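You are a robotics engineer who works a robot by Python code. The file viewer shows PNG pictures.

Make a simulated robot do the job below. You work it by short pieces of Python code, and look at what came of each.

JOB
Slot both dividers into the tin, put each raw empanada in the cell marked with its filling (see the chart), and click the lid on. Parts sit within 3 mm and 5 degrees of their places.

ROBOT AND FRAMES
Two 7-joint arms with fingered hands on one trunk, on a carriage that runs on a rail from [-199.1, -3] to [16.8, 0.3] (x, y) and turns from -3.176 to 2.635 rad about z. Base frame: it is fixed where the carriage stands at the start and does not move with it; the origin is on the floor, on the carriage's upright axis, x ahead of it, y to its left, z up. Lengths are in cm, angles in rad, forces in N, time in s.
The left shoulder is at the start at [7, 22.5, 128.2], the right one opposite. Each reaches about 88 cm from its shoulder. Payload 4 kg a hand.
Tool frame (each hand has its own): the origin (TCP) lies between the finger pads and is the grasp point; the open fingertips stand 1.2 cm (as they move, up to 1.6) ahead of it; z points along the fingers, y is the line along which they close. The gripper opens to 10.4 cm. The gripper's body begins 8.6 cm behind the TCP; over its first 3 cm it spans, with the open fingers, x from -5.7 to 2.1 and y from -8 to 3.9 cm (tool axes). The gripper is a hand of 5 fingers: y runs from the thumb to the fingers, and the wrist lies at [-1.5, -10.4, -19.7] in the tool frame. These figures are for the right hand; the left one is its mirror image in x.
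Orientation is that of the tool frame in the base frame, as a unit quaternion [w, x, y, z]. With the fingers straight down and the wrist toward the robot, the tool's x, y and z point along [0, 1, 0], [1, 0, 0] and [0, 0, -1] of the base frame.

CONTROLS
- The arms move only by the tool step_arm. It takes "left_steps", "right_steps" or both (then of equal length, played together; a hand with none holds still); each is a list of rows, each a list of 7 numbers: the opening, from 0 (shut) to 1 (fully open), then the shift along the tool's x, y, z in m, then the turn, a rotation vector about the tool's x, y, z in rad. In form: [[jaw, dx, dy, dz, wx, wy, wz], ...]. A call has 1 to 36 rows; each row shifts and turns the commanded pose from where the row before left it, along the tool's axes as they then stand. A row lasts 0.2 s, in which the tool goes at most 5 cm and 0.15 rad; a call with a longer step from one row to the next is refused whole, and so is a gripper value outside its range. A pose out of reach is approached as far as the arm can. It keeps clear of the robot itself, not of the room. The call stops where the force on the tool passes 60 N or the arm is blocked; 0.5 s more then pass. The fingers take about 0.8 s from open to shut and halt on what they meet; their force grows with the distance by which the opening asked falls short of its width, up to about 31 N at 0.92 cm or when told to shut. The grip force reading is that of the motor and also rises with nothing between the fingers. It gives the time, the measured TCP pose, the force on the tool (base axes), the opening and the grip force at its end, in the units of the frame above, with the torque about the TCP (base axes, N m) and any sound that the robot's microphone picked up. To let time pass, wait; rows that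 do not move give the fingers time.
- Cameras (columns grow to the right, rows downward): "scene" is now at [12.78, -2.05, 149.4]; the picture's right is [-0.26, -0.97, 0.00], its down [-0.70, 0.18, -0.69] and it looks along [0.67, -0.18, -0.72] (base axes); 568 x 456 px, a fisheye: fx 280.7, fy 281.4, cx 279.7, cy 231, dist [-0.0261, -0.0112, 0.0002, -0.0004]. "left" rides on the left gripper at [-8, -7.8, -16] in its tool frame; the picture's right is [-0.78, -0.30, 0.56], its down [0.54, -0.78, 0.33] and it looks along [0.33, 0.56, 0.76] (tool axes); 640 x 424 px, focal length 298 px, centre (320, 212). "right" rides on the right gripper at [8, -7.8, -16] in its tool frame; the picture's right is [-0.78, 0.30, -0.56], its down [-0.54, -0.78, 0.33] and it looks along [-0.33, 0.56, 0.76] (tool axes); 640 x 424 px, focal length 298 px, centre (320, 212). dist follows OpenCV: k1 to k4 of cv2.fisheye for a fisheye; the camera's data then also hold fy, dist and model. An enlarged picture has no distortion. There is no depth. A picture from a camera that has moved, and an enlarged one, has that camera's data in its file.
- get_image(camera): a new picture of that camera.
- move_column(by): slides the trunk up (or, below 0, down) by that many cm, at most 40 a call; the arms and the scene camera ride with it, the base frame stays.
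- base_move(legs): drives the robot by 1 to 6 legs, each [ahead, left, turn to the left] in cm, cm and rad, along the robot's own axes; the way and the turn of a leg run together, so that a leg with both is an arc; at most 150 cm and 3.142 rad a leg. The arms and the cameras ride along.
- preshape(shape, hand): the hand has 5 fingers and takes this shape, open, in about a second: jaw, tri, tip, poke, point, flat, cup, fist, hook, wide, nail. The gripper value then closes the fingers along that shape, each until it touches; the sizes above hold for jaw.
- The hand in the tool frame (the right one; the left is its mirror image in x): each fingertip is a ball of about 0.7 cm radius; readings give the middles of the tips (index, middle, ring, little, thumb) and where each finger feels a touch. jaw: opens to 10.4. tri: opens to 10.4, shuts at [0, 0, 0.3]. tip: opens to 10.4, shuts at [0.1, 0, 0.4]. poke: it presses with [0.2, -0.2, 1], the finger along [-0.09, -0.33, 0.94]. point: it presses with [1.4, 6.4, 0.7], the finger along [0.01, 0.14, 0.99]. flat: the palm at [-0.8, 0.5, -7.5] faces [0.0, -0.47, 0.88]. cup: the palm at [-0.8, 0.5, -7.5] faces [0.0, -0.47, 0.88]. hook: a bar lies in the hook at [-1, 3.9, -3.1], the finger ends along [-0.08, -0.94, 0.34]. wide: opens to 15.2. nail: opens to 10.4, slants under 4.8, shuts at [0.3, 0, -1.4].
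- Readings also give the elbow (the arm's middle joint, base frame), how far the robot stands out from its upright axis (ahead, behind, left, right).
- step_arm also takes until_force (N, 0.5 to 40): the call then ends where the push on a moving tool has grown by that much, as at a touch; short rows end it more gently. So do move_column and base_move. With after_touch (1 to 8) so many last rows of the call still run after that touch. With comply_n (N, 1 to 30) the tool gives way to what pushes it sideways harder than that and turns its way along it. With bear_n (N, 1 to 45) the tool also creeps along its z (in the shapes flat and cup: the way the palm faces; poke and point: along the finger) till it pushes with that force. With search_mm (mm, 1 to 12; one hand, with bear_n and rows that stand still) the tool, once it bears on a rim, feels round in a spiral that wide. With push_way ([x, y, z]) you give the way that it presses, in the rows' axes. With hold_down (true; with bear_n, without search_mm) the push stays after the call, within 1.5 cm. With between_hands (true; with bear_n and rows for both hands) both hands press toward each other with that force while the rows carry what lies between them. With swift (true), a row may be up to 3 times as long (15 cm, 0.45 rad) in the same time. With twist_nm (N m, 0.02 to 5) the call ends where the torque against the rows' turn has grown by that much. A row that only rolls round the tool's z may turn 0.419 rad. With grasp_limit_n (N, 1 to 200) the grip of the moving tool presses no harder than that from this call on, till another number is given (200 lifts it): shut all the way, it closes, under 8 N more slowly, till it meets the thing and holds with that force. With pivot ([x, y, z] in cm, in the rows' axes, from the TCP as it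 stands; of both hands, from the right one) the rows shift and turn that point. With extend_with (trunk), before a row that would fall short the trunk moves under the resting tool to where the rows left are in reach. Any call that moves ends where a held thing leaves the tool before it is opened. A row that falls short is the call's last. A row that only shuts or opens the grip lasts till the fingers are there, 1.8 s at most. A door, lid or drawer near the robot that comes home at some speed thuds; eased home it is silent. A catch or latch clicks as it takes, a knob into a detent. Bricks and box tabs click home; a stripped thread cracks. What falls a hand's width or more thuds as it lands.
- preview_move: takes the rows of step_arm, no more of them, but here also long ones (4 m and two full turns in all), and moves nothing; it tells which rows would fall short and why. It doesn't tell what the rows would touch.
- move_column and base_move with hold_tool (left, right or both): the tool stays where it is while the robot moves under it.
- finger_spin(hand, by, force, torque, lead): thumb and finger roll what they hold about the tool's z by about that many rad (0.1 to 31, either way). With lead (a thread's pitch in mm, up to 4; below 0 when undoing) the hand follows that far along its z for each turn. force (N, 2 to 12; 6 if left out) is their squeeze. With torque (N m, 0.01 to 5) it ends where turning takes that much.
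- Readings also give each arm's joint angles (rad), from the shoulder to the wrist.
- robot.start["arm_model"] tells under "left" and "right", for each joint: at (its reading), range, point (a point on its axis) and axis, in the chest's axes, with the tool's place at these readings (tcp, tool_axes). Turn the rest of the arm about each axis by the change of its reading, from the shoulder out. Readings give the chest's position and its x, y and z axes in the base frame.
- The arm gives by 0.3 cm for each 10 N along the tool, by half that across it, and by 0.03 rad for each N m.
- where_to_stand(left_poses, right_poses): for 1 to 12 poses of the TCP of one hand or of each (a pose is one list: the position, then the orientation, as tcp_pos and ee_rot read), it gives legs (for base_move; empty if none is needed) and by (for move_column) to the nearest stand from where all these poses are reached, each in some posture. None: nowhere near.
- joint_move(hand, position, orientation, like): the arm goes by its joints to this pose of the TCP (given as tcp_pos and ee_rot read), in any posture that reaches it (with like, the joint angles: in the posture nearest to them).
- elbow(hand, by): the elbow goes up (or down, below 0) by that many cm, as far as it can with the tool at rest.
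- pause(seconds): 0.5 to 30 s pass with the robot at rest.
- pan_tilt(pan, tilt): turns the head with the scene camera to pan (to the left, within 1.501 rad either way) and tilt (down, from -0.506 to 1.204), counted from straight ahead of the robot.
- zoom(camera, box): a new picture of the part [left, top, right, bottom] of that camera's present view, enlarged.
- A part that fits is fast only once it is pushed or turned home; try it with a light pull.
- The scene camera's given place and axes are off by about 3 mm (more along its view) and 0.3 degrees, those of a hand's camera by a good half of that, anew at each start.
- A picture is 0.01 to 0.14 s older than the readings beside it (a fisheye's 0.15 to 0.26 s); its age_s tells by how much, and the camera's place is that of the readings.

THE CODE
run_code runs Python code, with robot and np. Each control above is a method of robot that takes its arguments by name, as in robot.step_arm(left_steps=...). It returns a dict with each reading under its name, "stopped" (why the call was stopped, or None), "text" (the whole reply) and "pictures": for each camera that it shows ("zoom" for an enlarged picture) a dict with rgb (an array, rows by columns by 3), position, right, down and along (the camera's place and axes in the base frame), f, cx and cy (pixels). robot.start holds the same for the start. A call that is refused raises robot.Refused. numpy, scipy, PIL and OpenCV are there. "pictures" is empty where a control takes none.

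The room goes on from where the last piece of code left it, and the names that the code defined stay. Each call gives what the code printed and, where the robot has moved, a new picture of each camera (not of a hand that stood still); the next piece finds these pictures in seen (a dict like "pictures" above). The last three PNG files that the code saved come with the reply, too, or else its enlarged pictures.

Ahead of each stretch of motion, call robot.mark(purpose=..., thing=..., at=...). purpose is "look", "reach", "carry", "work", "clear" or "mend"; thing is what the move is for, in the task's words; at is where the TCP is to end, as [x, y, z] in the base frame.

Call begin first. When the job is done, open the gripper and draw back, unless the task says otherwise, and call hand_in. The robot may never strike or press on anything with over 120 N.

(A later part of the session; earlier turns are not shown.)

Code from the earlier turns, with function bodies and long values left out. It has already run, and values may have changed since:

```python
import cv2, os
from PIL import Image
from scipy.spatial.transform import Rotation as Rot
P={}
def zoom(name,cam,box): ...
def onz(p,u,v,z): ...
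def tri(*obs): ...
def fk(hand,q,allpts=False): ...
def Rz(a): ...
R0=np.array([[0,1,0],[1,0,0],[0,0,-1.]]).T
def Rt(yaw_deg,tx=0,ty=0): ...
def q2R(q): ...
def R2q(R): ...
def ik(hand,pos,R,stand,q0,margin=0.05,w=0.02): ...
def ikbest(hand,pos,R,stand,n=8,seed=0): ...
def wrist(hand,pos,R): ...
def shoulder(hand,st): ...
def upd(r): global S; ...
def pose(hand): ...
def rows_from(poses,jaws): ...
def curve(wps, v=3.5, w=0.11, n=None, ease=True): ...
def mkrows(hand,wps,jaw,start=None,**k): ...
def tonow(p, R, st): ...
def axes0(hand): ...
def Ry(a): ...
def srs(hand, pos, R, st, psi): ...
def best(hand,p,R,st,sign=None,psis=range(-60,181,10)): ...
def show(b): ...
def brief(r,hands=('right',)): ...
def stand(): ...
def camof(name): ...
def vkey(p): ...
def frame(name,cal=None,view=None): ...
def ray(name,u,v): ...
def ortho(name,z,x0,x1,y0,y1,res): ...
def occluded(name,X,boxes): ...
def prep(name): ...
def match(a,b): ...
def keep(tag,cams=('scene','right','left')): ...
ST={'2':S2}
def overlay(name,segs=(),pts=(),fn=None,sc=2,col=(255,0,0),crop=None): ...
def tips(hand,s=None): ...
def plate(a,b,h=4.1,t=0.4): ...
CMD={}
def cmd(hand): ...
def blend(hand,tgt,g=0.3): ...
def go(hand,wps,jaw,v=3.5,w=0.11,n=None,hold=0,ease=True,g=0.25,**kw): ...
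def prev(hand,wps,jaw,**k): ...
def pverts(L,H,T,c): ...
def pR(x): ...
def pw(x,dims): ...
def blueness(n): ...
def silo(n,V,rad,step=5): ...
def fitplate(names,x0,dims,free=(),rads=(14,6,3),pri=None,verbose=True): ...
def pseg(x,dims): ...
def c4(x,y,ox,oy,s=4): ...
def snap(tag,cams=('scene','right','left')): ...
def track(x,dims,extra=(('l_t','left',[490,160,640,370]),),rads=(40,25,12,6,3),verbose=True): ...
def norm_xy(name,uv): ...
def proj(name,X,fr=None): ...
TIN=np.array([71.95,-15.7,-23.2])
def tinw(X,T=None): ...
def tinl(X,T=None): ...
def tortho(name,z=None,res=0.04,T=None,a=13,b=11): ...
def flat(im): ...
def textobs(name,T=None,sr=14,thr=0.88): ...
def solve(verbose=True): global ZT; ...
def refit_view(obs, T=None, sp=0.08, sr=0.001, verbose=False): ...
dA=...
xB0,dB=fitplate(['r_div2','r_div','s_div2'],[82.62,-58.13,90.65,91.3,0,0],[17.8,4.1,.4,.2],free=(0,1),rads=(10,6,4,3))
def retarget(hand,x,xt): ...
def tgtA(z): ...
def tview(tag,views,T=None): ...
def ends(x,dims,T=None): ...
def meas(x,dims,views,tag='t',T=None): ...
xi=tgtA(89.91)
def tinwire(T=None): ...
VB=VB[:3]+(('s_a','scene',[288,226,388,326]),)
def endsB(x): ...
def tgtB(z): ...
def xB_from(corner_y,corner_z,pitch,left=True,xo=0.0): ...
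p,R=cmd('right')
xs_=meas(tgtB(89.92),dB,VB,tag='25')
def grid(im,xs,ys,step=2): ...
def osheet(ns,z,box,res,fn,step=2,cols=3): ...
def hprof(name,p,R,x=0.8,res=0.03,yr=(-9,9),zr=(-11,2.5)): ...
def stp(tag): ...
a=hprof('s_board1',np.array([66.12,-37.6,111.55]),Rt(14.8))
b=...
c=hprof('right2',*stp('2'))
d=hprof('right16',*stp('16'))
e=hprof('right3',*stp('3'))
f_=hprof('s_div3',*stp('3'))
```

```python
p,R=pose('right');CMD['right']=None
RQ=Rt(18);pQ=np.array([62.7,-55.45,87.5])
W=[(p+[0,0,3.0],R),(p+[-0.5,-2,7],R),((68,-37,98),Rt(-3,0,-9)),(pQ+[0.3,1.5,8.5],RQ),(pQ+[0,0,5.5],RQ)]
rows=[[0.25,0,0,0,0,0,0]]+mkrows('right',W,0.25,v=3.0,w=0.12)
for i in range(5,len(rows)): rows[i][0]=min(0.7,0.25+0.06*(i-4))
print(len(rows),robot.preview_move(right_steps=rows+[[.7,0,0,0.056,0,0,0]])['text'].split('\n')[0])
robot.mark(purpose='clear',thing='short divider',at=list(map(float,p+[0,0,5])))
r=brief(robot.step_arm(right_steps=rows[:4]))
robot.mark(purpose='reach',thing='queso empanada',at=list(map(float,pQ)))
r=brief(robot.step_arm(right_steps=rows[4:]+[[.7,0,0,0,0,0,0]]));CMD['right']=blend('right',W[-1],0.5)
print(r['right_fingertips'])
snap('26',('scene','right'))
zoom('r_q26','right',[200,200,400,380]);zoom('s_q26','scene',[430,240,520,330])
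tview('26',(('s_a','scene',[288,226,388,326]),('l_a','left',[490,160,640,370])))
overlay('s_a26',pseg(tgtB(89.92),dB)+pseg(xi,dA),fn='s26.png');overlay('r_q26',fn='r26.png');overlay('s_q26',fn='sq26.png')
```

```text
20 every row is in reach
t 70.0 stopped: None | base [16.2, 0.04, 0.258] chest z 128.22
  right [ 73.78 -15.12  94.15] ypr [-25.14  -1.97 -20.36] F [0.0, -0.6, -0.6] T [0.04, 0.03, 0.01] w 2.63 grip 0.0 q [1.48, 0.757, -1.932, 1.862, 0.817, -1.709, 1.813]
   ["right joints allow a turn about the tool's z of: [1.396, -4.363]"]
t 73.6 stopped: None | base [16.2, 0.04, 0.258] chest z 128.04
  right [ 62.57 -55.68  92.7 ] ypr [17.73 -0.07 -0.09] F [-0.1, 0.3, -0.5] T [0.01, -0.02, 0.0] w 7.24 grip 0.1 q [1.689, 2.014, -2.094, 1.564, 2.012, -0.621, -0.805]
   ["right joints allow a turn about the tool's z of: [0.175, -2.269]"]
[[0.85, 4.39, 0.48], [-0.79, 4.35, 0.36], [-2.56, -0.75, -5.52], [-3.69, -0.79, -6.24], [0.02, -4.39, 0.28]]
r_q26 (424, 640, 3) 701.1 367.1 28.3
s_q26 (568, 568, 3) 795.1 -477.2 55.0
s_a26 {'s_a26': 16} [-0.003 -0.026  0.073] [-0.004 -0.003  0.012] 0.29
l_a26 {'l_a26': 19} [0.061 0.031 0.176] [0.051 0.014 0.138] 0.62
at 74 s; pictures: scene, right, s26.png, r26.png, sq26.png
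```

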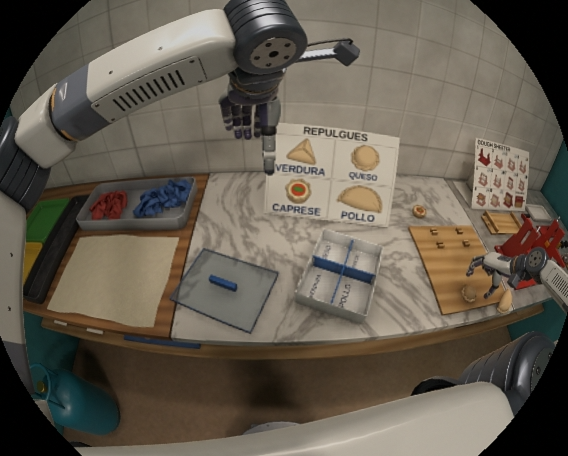

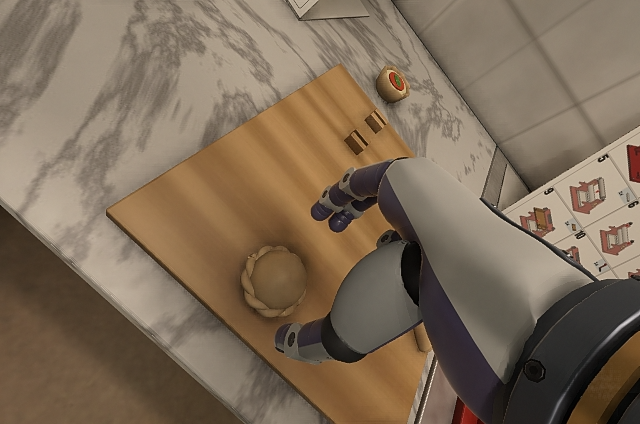

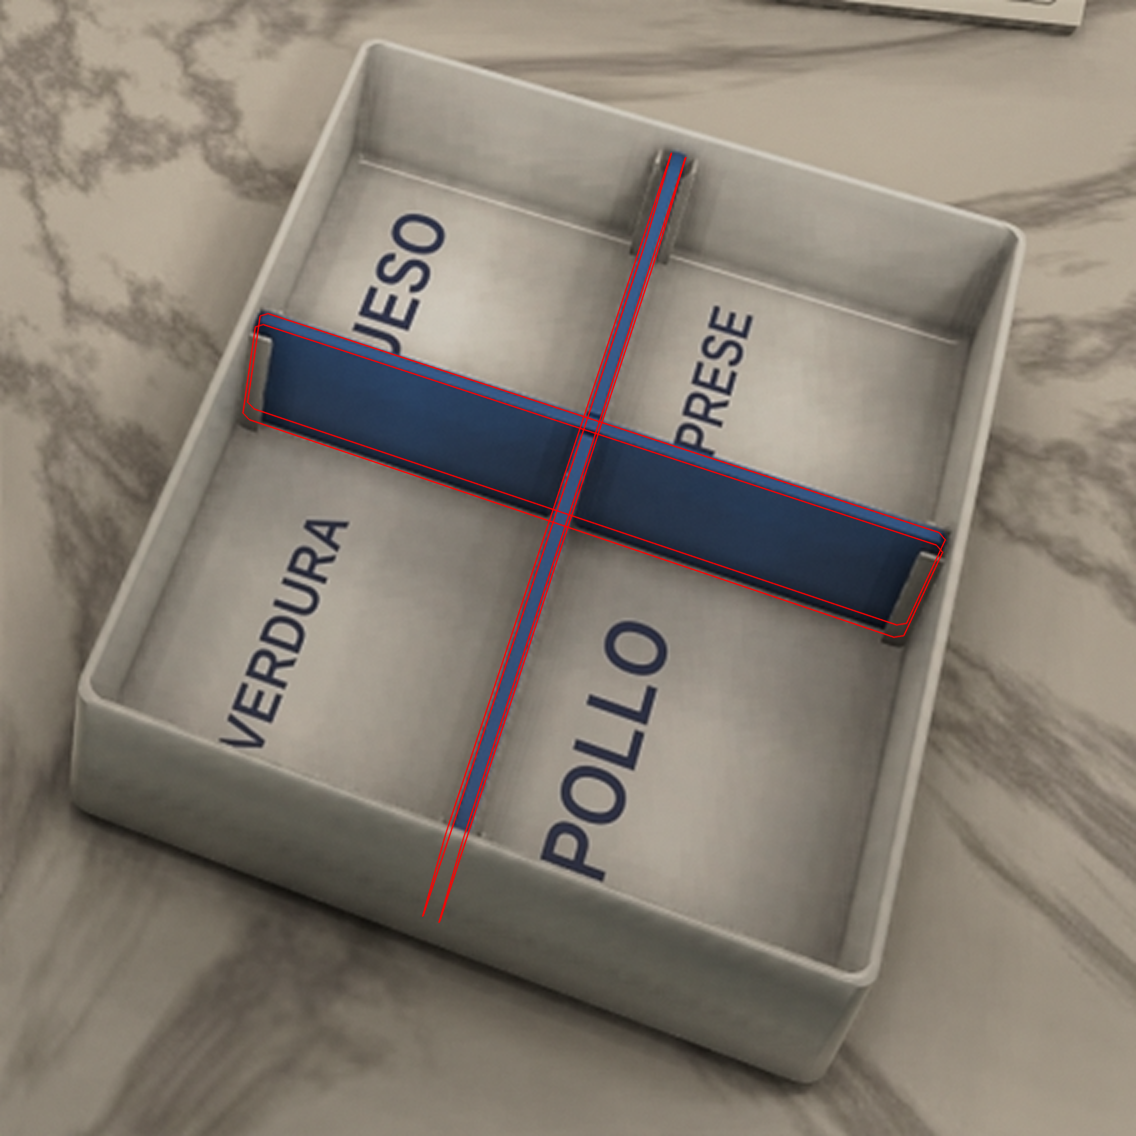

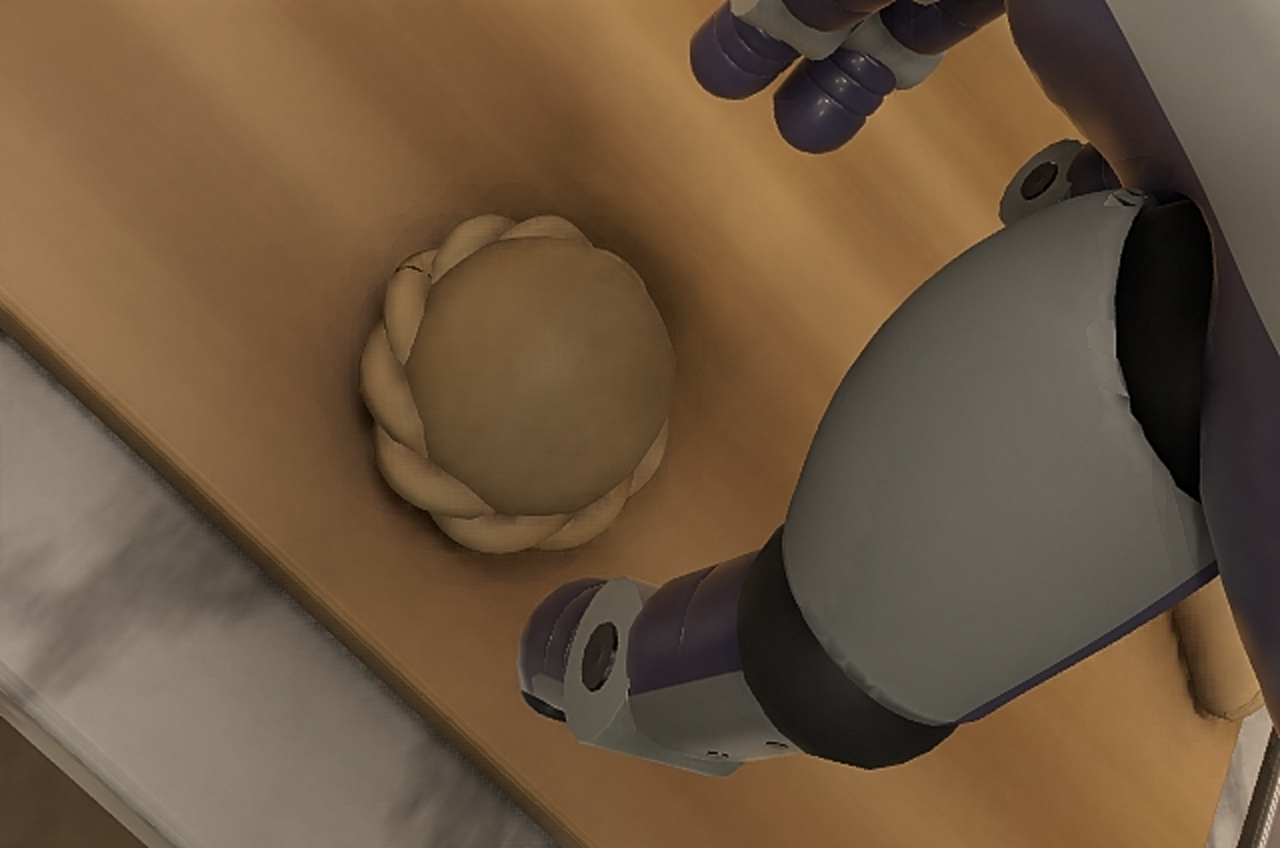

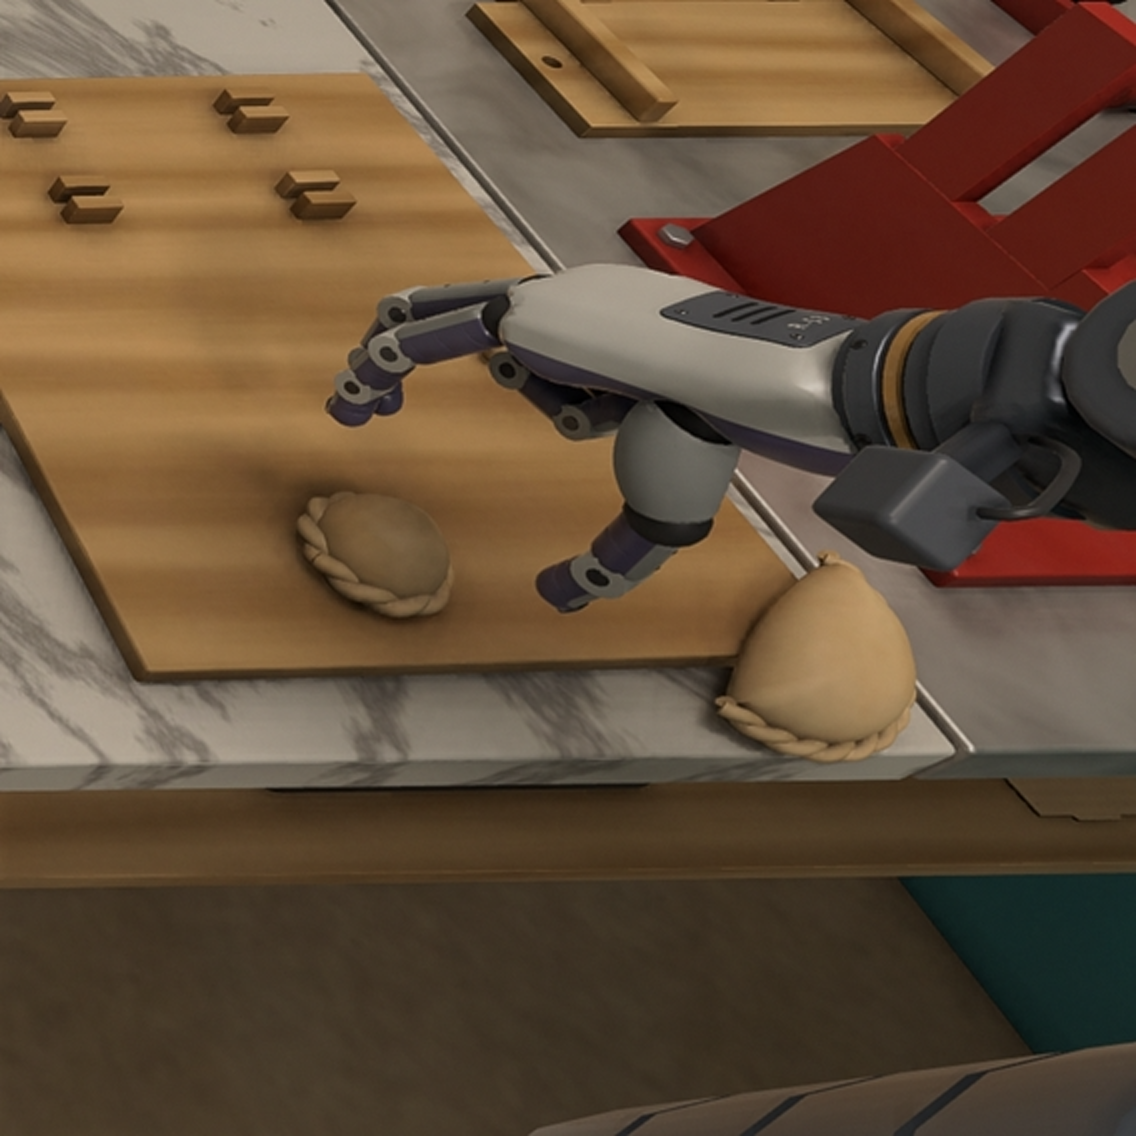

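```python
h2=lambda x,y:c4(x,y,0,0,2)
print('board corner',tri(('right26',106,210),('s_q26',*h2(144,670)),('s_board1',146,423),('s_board',172,433),('right0',238,179)))
print('rope seam',tri(('r_q26',*h2(412,268)),('s_q26',*h2(316,553)),('s_emp',*h2(116,741))))
p,R=stp('26')
for n,o in [('iDIP',[('right26',325,196),('s_q26',*h2(352,387))]),('iPIP',[('right26',345,180),('s_q26',*h2(388,354))]),('tIP',[('r_q26',*h2(600,657)),('s_q26',*h2(597,578))])]:
    X,e=tri(*o);print(n,R.T@(X-p),e)
def torus(c,Rr,z,n=40): 
    a=np.linspace(0,2*np.pi,n);return np.c_[c[0]+Rr*np.cos(a),c[1]+Rr*np.sin(a),np.full(n,z)]
osheet(['r_q26','s_q26','r_emp','s_emp'],87.1,(58,67,-60,-51),0.02,'q.png',step=1,cols=4)
a=hprof('s_q26',p,R,x=1.3);b=hprof('s_q26',p,R,x=0.2)
Image.fromarray(np.hstack([a,b])).save('hp2.png')
```

```text
board corner (array([ 57.927, -43.982,  85.831]), array([0.212, 0.13 , 0.084, 0.169, 0.412]))
rope seam (array([ 62.517, -52.735,  87.25 ]), array([0.03 , 0.071, 0.085]))
iDIP [ 1.678  4.728 -1.054] [0.027 0.027]
iPIP [ 1.888  4.637 -3.593] [0.044 0.044]
tIP [ 1.029 -4.807 -1.911] [0.012 0.012]
at 74 s; pictures: q.png, hp2.png
```

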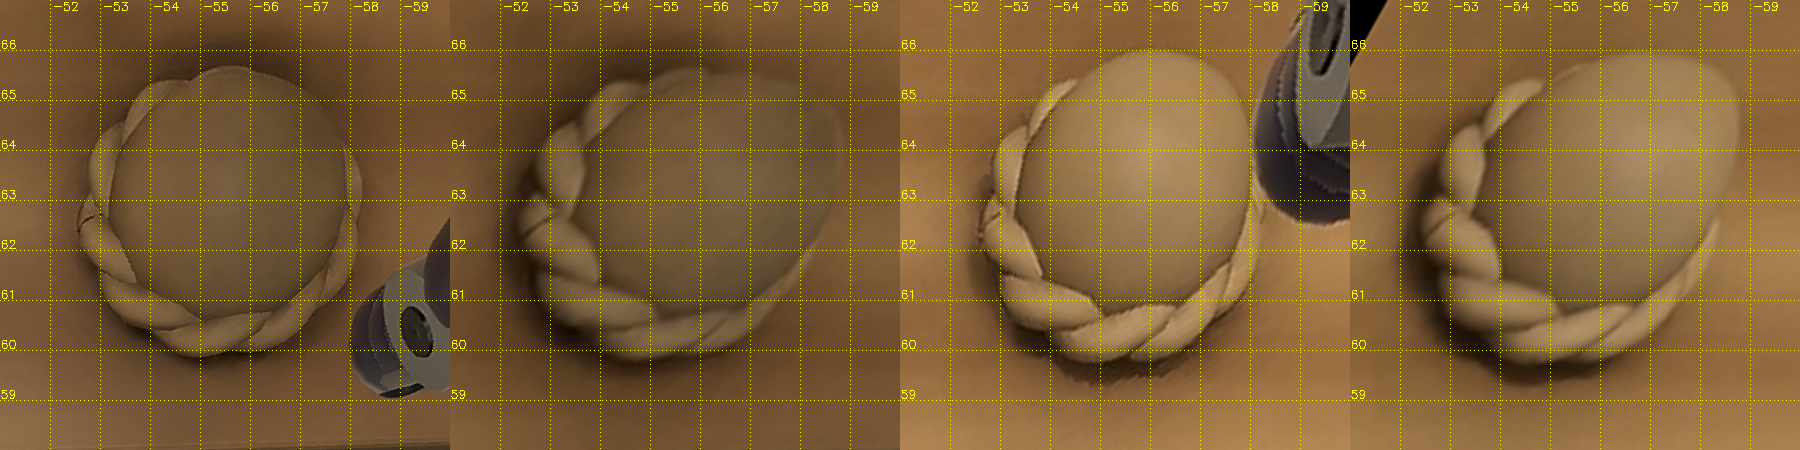

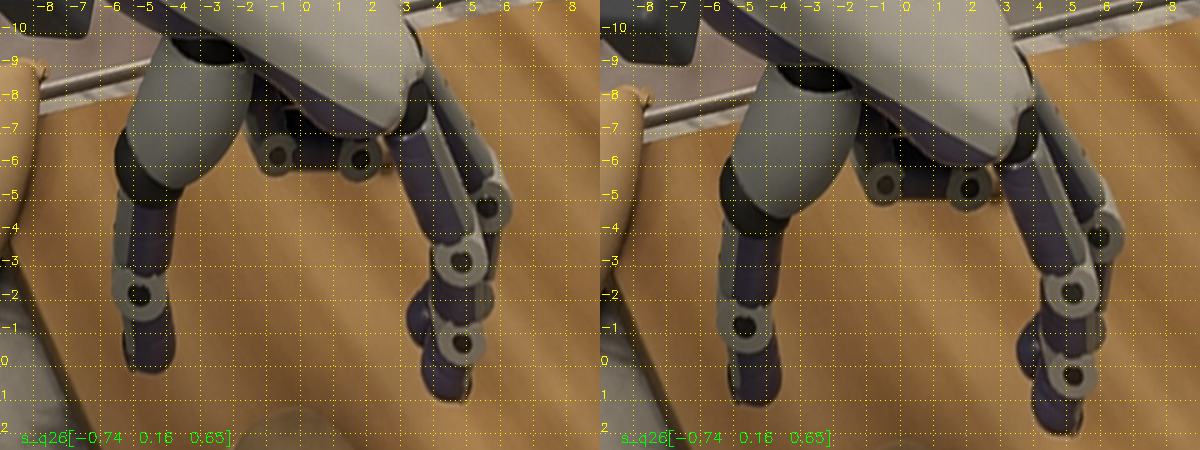

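```python
pQ=np.array([62.75,-55.42,87.7])
r=go('right',[(pQ+[0,0,2.5],RQ),(pQ,RQ)],0.7,v=1.6,until_force=4)
if not r['stopped']:
    r=brief(robot.step_arm(right_steps=[[0,0,0,0,0,0,0]]*2,grasp_limit_n=4))
print(r['right_fingertips'])
snap('27',('scene','right'))
zoom('r_q27','right',[220,140,420,380]);zoom('s_q27','scene',[445,250,525,330])
p,R=stp('27')
overlay('r_q27',fn='r27.png');overlay('s_q27',fn='sq27.png')
Image.fromarray(np.hstack([hprof('s_q27',p,R,x=1.7),hprof('s_q27',p,R,x=0.0)])).save('hp3.png')
```

```text
t 76.1 stopped: None | base [16.2, 0.04, 0.258] chest z 128.04
  right [ 62.74 -55.53  87.45] ypr [17.73 -0.07 -0.09] F [0.5, -0.9, 0.4] T [0.01, -0.03, 0.03] w 7.24 grip 0.1 q [1.813, 1.962, -2.332, 1.48, 2.114, -0.518, -0.929]
   ["right joints allow a turn about the tool's z of: [0.175, -1.047]"]
t 77.9 stopped: None | base [16.2, 0.04, 0.258] chest z 128.04
  right [ 62.74 -55.46  87.57] ypr [17.73 -0.07 -0.09] F [-0.3, 0.2, 1.1] T [-0.02, 0.04, -0.01] w 4.87 grip 4.1 q [1.812, 1.962, -2.33, 1.482, 2.112, -0.518, -0.927]
   ["right joints allow a turn about the tool's z of: [0.175, -1.047]", 'left_mean force: [-0.03, 0.21, -0.01]', 'right_mean force: [0.18, -0.08, 0.3]', 'right_touch: [[0.86, 2.61, 0.71], [-0.74, 2.6, 0.76], -, -, [0.01, -2.89, 0.73]]']
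[[0.82, 3.13, 0.44], [-0.91, 3.15, 0.4], [-2.52, -0.75, -5.84], [-3.6, -0.83, -6.47], [0.01, -3.28, 0.27]]
r_q27 (424, 640, 3) 525.8 320.0 127.2
s_q27 (568, 568, 3) 818.9 -555.9 25.7
at 78 s; pictures: scene, right, r27.png, sq27.png, hp3.png
```

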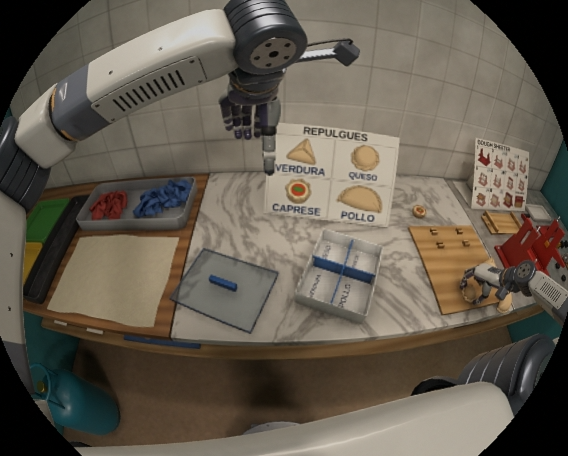

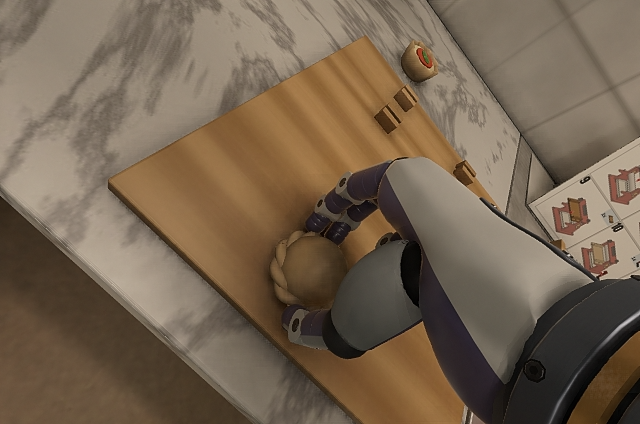

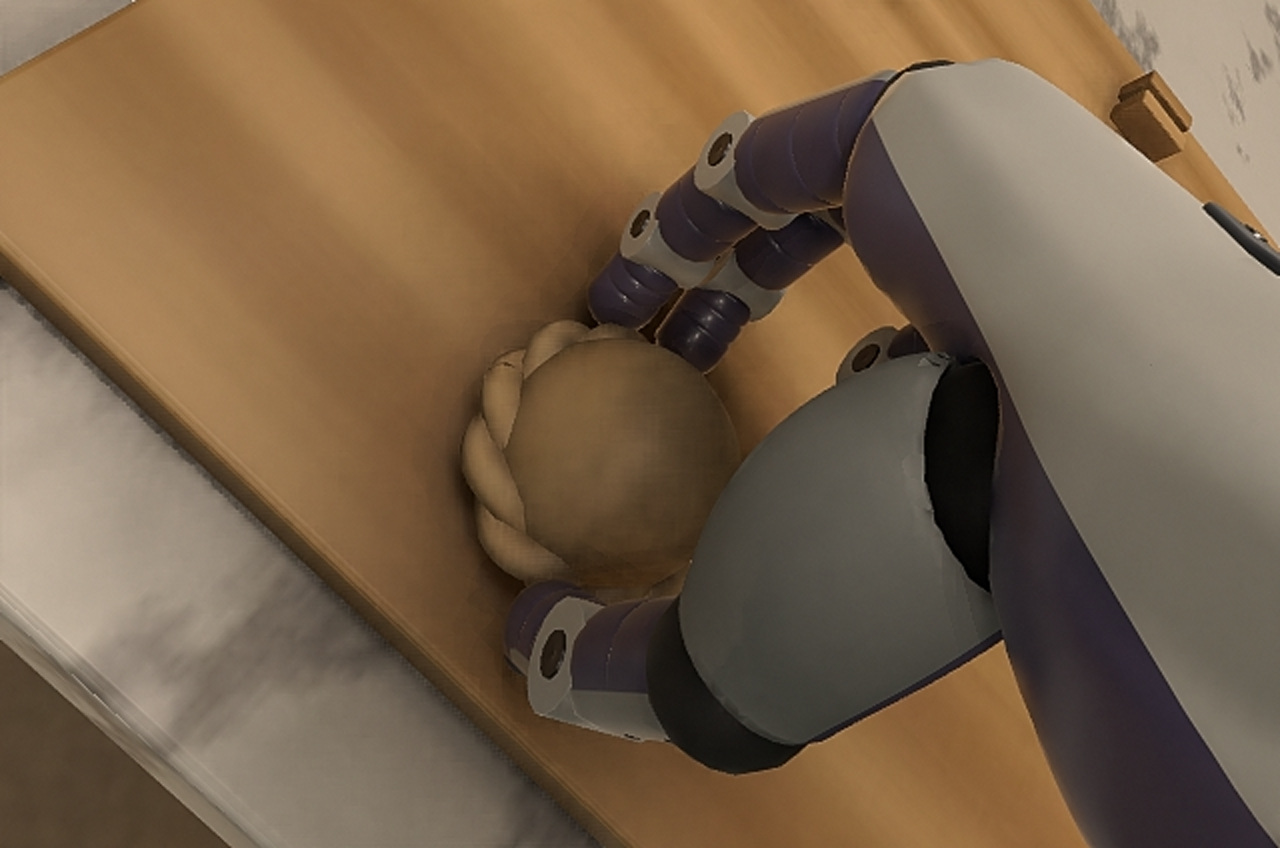

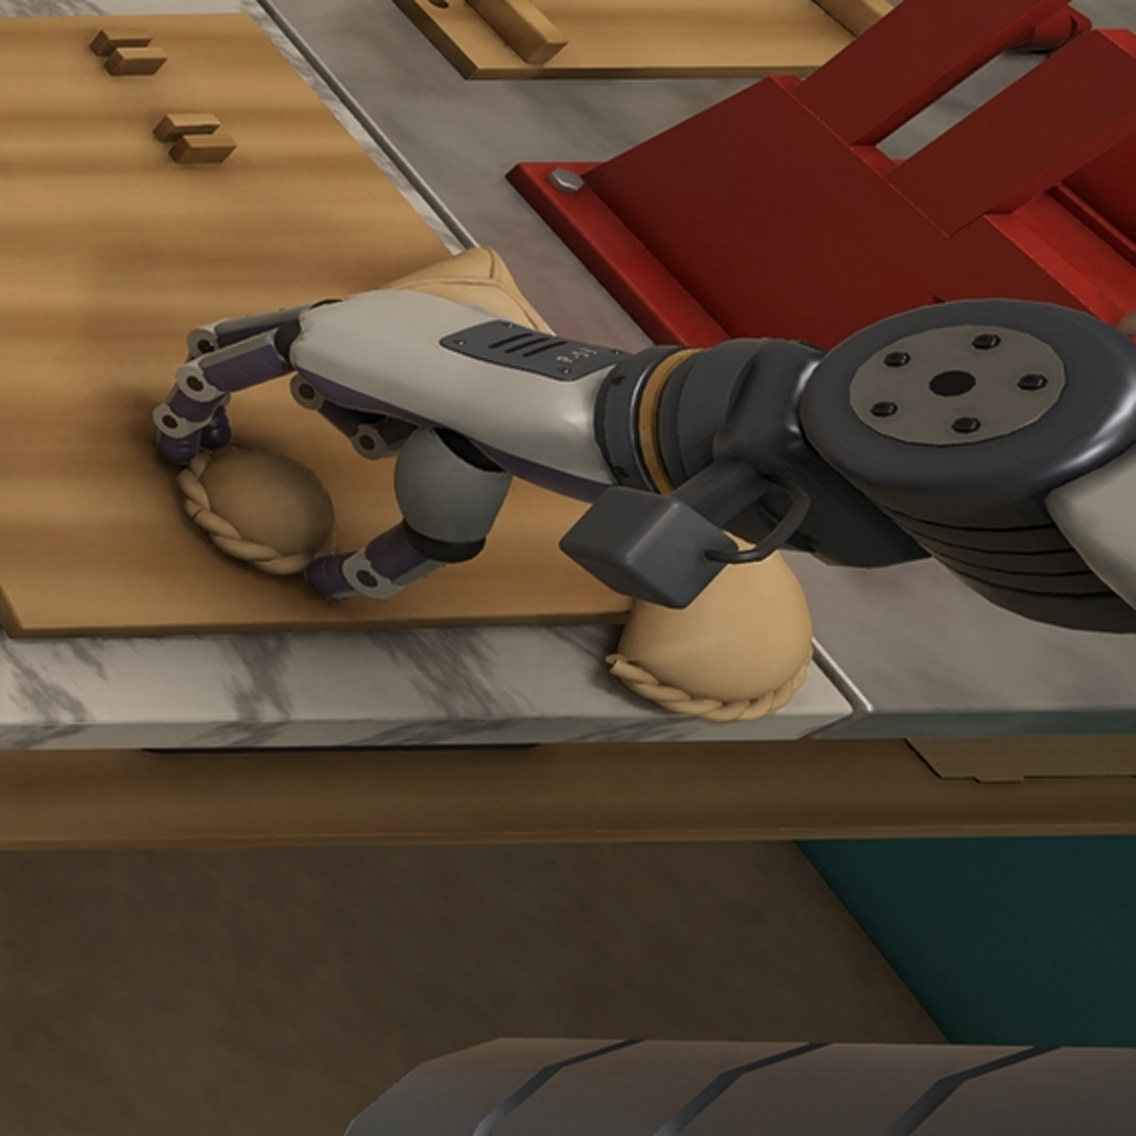

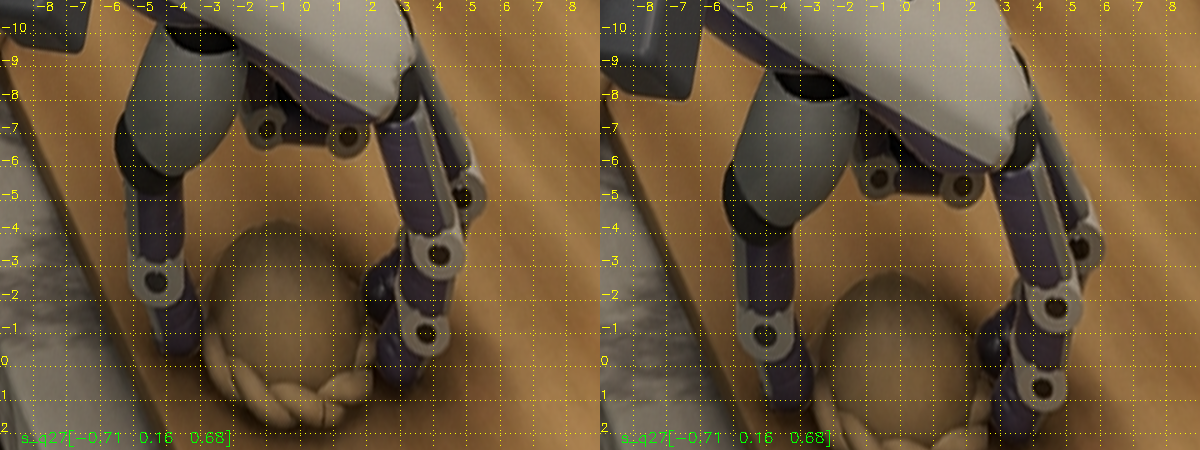

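```python
def handspheres(t,shape='tri'):
    d=t-3.14
    ch=[[(0.85,t,.42,.72),(0.9,3.8+.74*d,-1,.8),(1.05,4.15+.39*d,-3.5,.88),(1.2,3,-7.6,1)],
        [(0,-t-.1,.27,.8),(.1,-4.15-.58*d,-1.9,1.0),(.2,-4.1-.35*d,-5.3,1.2),(.4,-3.2,-7.5,2.2)],
        [(-2.5,-.75,-5.8,.75),(-2.6,-.2,-3.9,.85),(-2.7,2.25,-3.7,.88),(-2.8,3,-7.6,1)],[(-3.7,-.8,-6.4,.75),(-4,-.3,-4.8,.85),(-4.3,1.7,-4.8,.88),(-4.7,2,-8,1)]]
    if shape=='tri': ch.append([(-.85,t,.4,.72),(-.85,t+1.15,-.9,.8),(-.85,5.4+.42*d,-3.55,.88),(-.9,3.6,-8,1)])
    return np.concatenate([np.linspace(a,b,7) for c in ch for a,b in zip(np.array(c)[:-1],np.array(c)[1:])])
O=np.array([-0.02,0.18,0])
WALLS=np.array([[11.47,11.8,-9.3,9.3,85,90.58],[-11.8,-11.47,-9.3,9.3,85,90.58],[-11.8,11.8,8.97,9.3,85,90.58],[-11.8,11.8,-9.3,-8.97,85,90.58],[-11.5,11.5,-.22,.22,85,89.92],[.97,1.41,-9,9,85,89.92],
 [10.9,11.5,-.55,.55,85,89.72],[-11.5,-10.9,-.55,.55,85,89.72],[.65,1.75,8.38,9,85,89.72],[.65,1.75,-9,-8.38,85,89.72]])
def clear_local(X,rad):
    d=np.maximum(np.maximum(WALLS[None,:,0::2]-X[:,None,:],X[:,None,:]-WALLS[None,:,1::2]),0)
    return (np.linalg.norm(d,axis=2)-np.asarray(rad).reshape(-1,1)).min()
def clearance(xy,z,yaw,ts,tx=0,ty=0,obj=None,shape='tri'):
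    R=Rt(yaw,tx,ty);c=[]
    for t in ts:
        s=handspheres(t,shape);c.append(clear_local(s[:,:3]@R.T+[xy[0],xy[1],z],s[:,3]))
    if obj is not None: c.append(clear_local(obj@R.T+[xy[0],xy[1],z],np.zeros(len(obj))))
    return min(c)
from scipy.optimize import minimize
CELL={'queso':(6.44,4.6),'caprese':(6.44,-4.6),'verdura':(-5.25,4.6),'pollo':(-5.25,-4.6)}
def bestfit(cell,z,yaw,ts,**k):
    s=minimize(lambda xy:-clearance(xy,z,yaw,ts,**k),np.array(CELL[cell])-0.3*np.array([np.cos(np.radians(yaw)),np.sin(np.radians(yaw))]),method='Nelder-Mead',options=dict(xatol=.01,fatol=.005,initial_simplex=np.array(CELL[cell])+np.array([[0,0],[.4,0],[0,.4]])))
    return -s.fun,s.x
for z in (87.0,87.5,88):
    print(z,[(y,round(bestfit('queso',z,y,(3.14,3.5))[0],2)) for y in (-45,-35,-25,0,20,25,30,35,40,45)])
```

```text
87.0 [(-45, np.float64(-0.37)), (-35, np.float64(0.21)), (-25, np.float64(-0.2)), (0, np.float64(-0.83)), (20, np.float64(-0.77)), (25, np.float64(-0.77)), (30, np.float64(-0.76)), (35, np.float64(-0.88)), (40, np.float64(-0.04)), (45, np.float64(0.04))]
87.5 [(-45, np.float64(-0.29)), (-35, np.float64(0.27)), (-25, np.float64(-0.13)), (0, np.float64(-0.83)), (20, np.float64(-0.77)), (25, np.float64(-0.85)), (30, np.float64(-0.38)), (35, np.float64(-0.18)), (40, np.float64(0.04)), (45, np.float64(0.07))]
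88 [(-45, np.float64(-0.2)), (-35, np.float64(0.32)), (-25, np.float64(-0.05)), (0, np.float64(-0.84)), (20, np.float64(-0.84)), (25, np.float64(-0.45)), (30, np.float64(-0.29)), (35, np.float64(-0.1)), (40, np.float64(0.12)), (45, np.float64(0.1))]
at 78 s; pictures: none, as the robot has not moved
```

```python
def clear_grid(X,rad,XY):
    keep_=X[:,2]-rad<90.9;X=X[keep_];rad=rad[keep_]
    Q=X[None]+np.c_[XY,np.zeros(len(XY))][:,None,:]
    d=np.maximum(WALLS[None,None,:,0::2]-Q[:,:,None,:],Q[:,:,None,:]-WALLS[None,None,:,1::2])
    sd=np.linalg.norm(np.maximum(d,0),axis=3)+np.minimum(d.max(3),0)
    return (sd-rad[None,:,None]).min((1,2))
def bestfit(cell,z,yaw,ts,tx=0,ty=0,obj=None,shape='tri',span=1.6):
    R=Rt(yaw,tx,ty);s=np.concatenate([handspheres(t,shape) for t in ts]+([np.c_[obj,np.zeros(len(obj))]] if obj is not None else []))
    X=s[:,:3]@R.T+[0,0,z];c=np.array(CELL[cell])
    for sp,n in ((span,13),(span/6,9)):
        g=np.linspace(-sp,sp,n);XY=c+np.array([(a,b) for a in g for b in g]);v=clear_grid(X,s[:,3],XY);c=XY[v.argmax()]
    return v.max(),c
for z in (87.0,88):
    print(z,[(y,float(round(bestfit('queso',z,y,(3.14,3.5))[0],2))) for y in (-45,-40,-35,-30,-25,0,25,30,35,40,45,50,55)])
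```

```text
87.0 [(-45, -0.4), (-40, -0.12), (-35, 0.2), (-30, 0.03), (-25, -0.22), (0, -0.87), (25, -0.64), (30, -0.48), (35, -0.28), (40, -0.05), (45, 0.03), (50, -0.2), (55, -0.41)]
88 [(-45, -0.21), (-40, 0.06), (-35, 0.29), (-30, 0.16), (-25, -0.08), (0, -0.71), (25, -0.46), (30, -0.32), (35, -0.13), (40, 0.09), (45, 0.1), (50, -0.15), (55, -0.33)]
at 78 s; pictures: none, as the robot has not moved
```

```python
cl,xy=bestfit('queso',87.05,-35,(3.14,3.5));print(cl,xy)
pq=tinw(np.r_[xy,0]+O)[0];Rq=Rt(-35+TIN[2]);print(pq,show(best('right',pq+[0,0,87],Rq,stand(),-1)))
p,R=cmd('right')
W=[(p+[0,0,2.5],R),(p+[1,2.5,7],Rt(13)),((71,-34,96.5),Rt(-22)),(pq+[-0.8,-2.5,95],Rt(-55)),(pq+[0,0,92.7],Rq)]
prev('right',W+[(pq+[0,0,86.8],Rq)],0)
robot.mark(purpose='carry',thing='queso empanada',at=list(map(float,pq+[0,0,87])))
r=go('right',W,0,v=2.8,w=0.1,hold=1)
print(r['right_fingertips'])
ns=tview('28',(('r_c','right',[100,100,450,424]),('s_a','scene',[288,216,398,326])))
def hs_pts(t,p,R): 
    s=handspheres(t);s=s[s[:,2]>-5.5][::3];return [list(q)+[r_] for q,r_ in zip(s[:,:3]@R.T+p,s[:,3])]
overlay('s_a28',tinwire(),hs_pts(3.14,*pose('right')),fn='s28.png')
```

```text
0.2086392274862201 [6.24  5.067]
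[ 79.734 -13.328   0.   ] m0.53 psi70 [ 1.44  0.61 -2.03  1.5   0.98 -1.47  2.38] e[ 61. -30. 123.]
19 every row is in reach
t 82.1 stopped: stopped in row 19 (right hand): the held thing left the tool; the commanded pose is now the measured one | base [16.2, 0.05, 0.258] chest z 128.29
  right [ 76.72 -20.71  95.51] ypr [-45.69   0.21   0.09] F [-0.6, 0.0, 0.8] T [0.02, 0.0, 0.01] w 2.45 grip 0.0 q [1.506, 0.995, -1.892, 1.88, 0.833, -1.524, 2.094]
   ["right joints allow a turn about the tool's z of: [1.222, -1.396]", 'stopped in row 19 (right hand): the held thing left the tool; the commanded pose is now the measured one']
[[0.84, 1.81, 0.41], [-0.91, 1.75, 0.45], [-2.51, -0.71, -5.44], [-3.73, -0.8, -6.22], [0.15, -1.96, 0.25]]
r_c28 {'r_c28': 6} [-0.086  0.076  0.008] [-0.008 -0.013  0.   ] 0.39
s_a28 {'s_a28': 13} [-0.002 -0.012  0.015] [ 0.003 -0.002  0.004] 0.23
at 83 s; pictures: scene, right, s28.png
```

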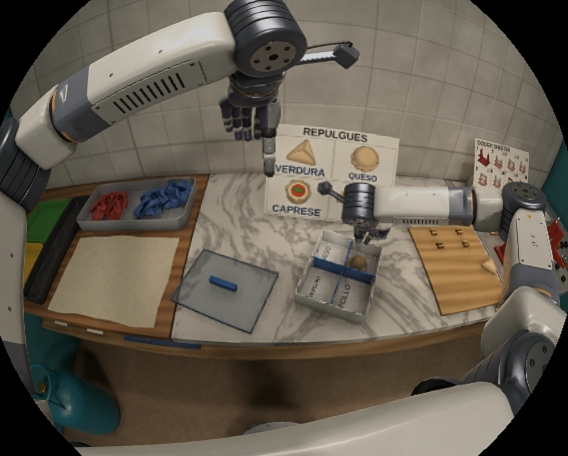

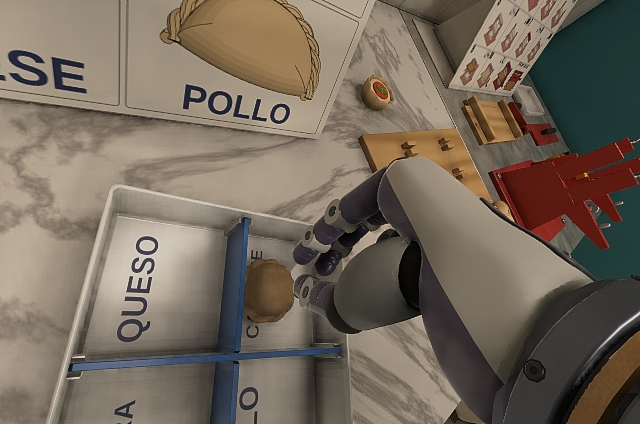

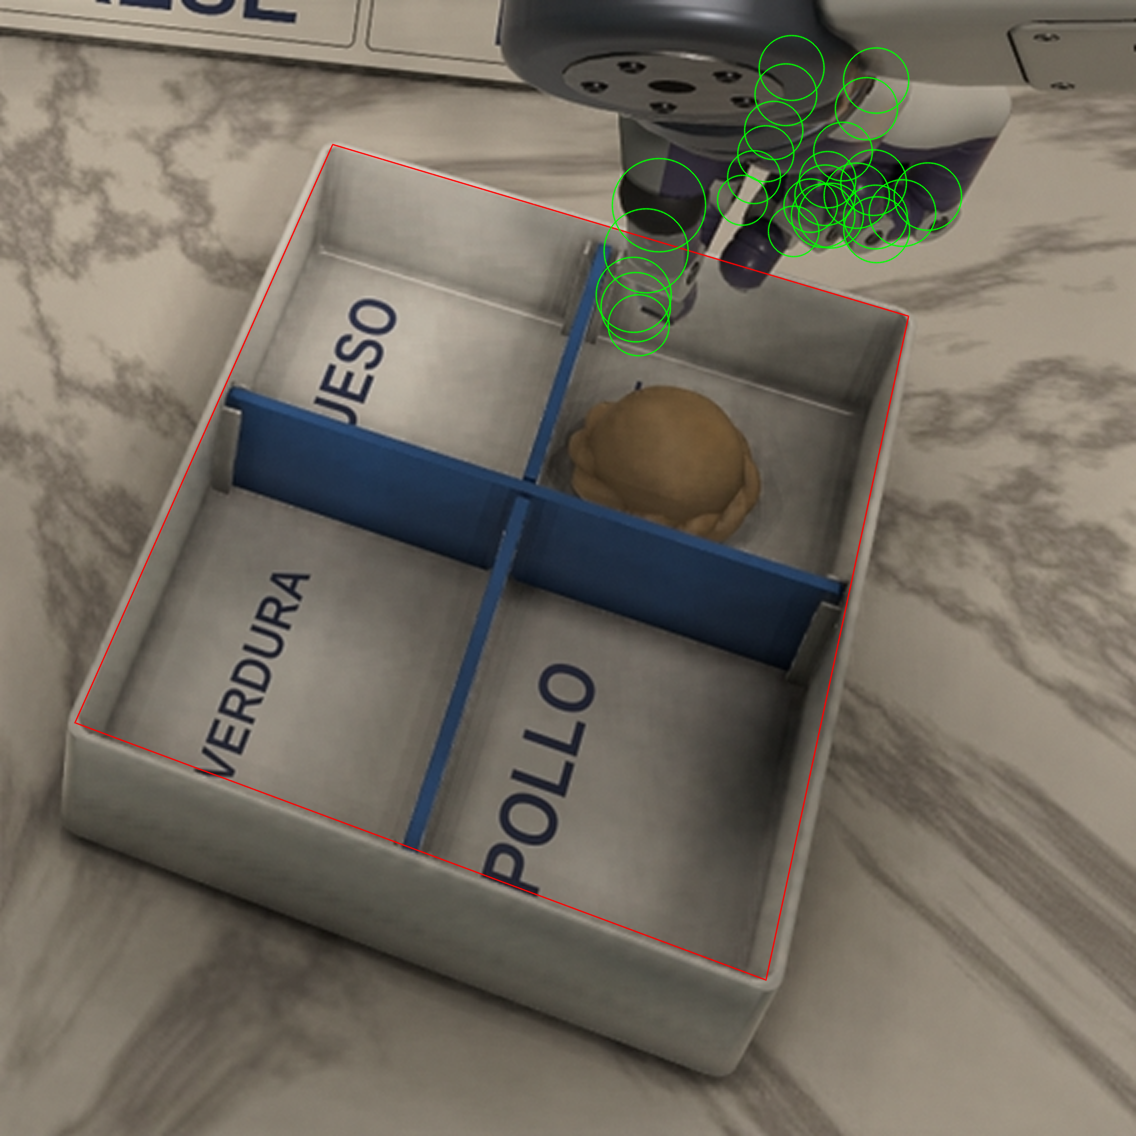

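```python
r=brief(robot.pause(seconds=0.5))
ns=tview('29',(('r_c','right',[100,100,450,424]),('r_q','right',[215,235,335,345]),('s_a','scene',[288,226,388,326]),('l_a','left',[490,160,640,370])))
def tsheet(ns,z,box,res,fn,step=1,cols=3,T=None):
    ims=[]
    for n in ns:
        xs=np.arange(box[1],box[0],-res);ys=np.arange(box[3],box[2],-res)
        X=np.stack(np.broadcast_arrays(xs[:,None],ys[None,:],z),-1).reshape(-1,3)+O
        uv=proj(n,tinw(X,T)).reshape(len(xs),len(ys),2).astype(np.float32)
        im=cv2.remap(P[n]['rgb'],uv[...,0],uv[...,1],cv2.INTER_CUBIC);im=np.clip(im*1.4,0,255).astype(np.uint8)
        ims.append(grid(im,xs,ys,step))
    while len(ims)%cols: ims.append(ims[0]*0)
    Image.fromarray(np.vstack([np.hstack(ims[i:i+cols]) for i in range(0,len(ims),cols)])).save(fn)
tsheet(['r_q29','s_a29'],86.45,(0,12.5,-10,1),0.018,'q29.png',cols=2)
overlay('r_q29',fn='r29.png')
```

```text
t 83.3 stopped: None | base [16.2, 0.04, 0.258] chest z 128.23
  right [ 76.9  -20.56  95.4 ] ypr [-45.59   0.11   0.04] F [0.6, 0.0, -0.5] T [-0.01, 0.02, -0.02] w 0.01 grip 3.9 q [1.506, 0.997, -1.892, 1.881, 0.831, -1.522, 2.094]
   ['left_mean force: [0.29, -0.45, -0.05]', 'right_mean force: [0.4, 0.03, -0.6]']
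r_c29 {'r_c29': 6, 'r_q29': 0} [ 0.076 -0.018  0.034] [-0.007  0.023  0.037] 0.36
s_a29 {'s_a29': 13} [-0.003 -0.006  0.044] [0.005 0.001 0.014] 0.25
l_a29 {'l_a29': 13} [0.058 0.033 0.169] [0.049 0.009 0.139] 0.71
at 84 s; pictures: scene, q29.png, r29.png
```

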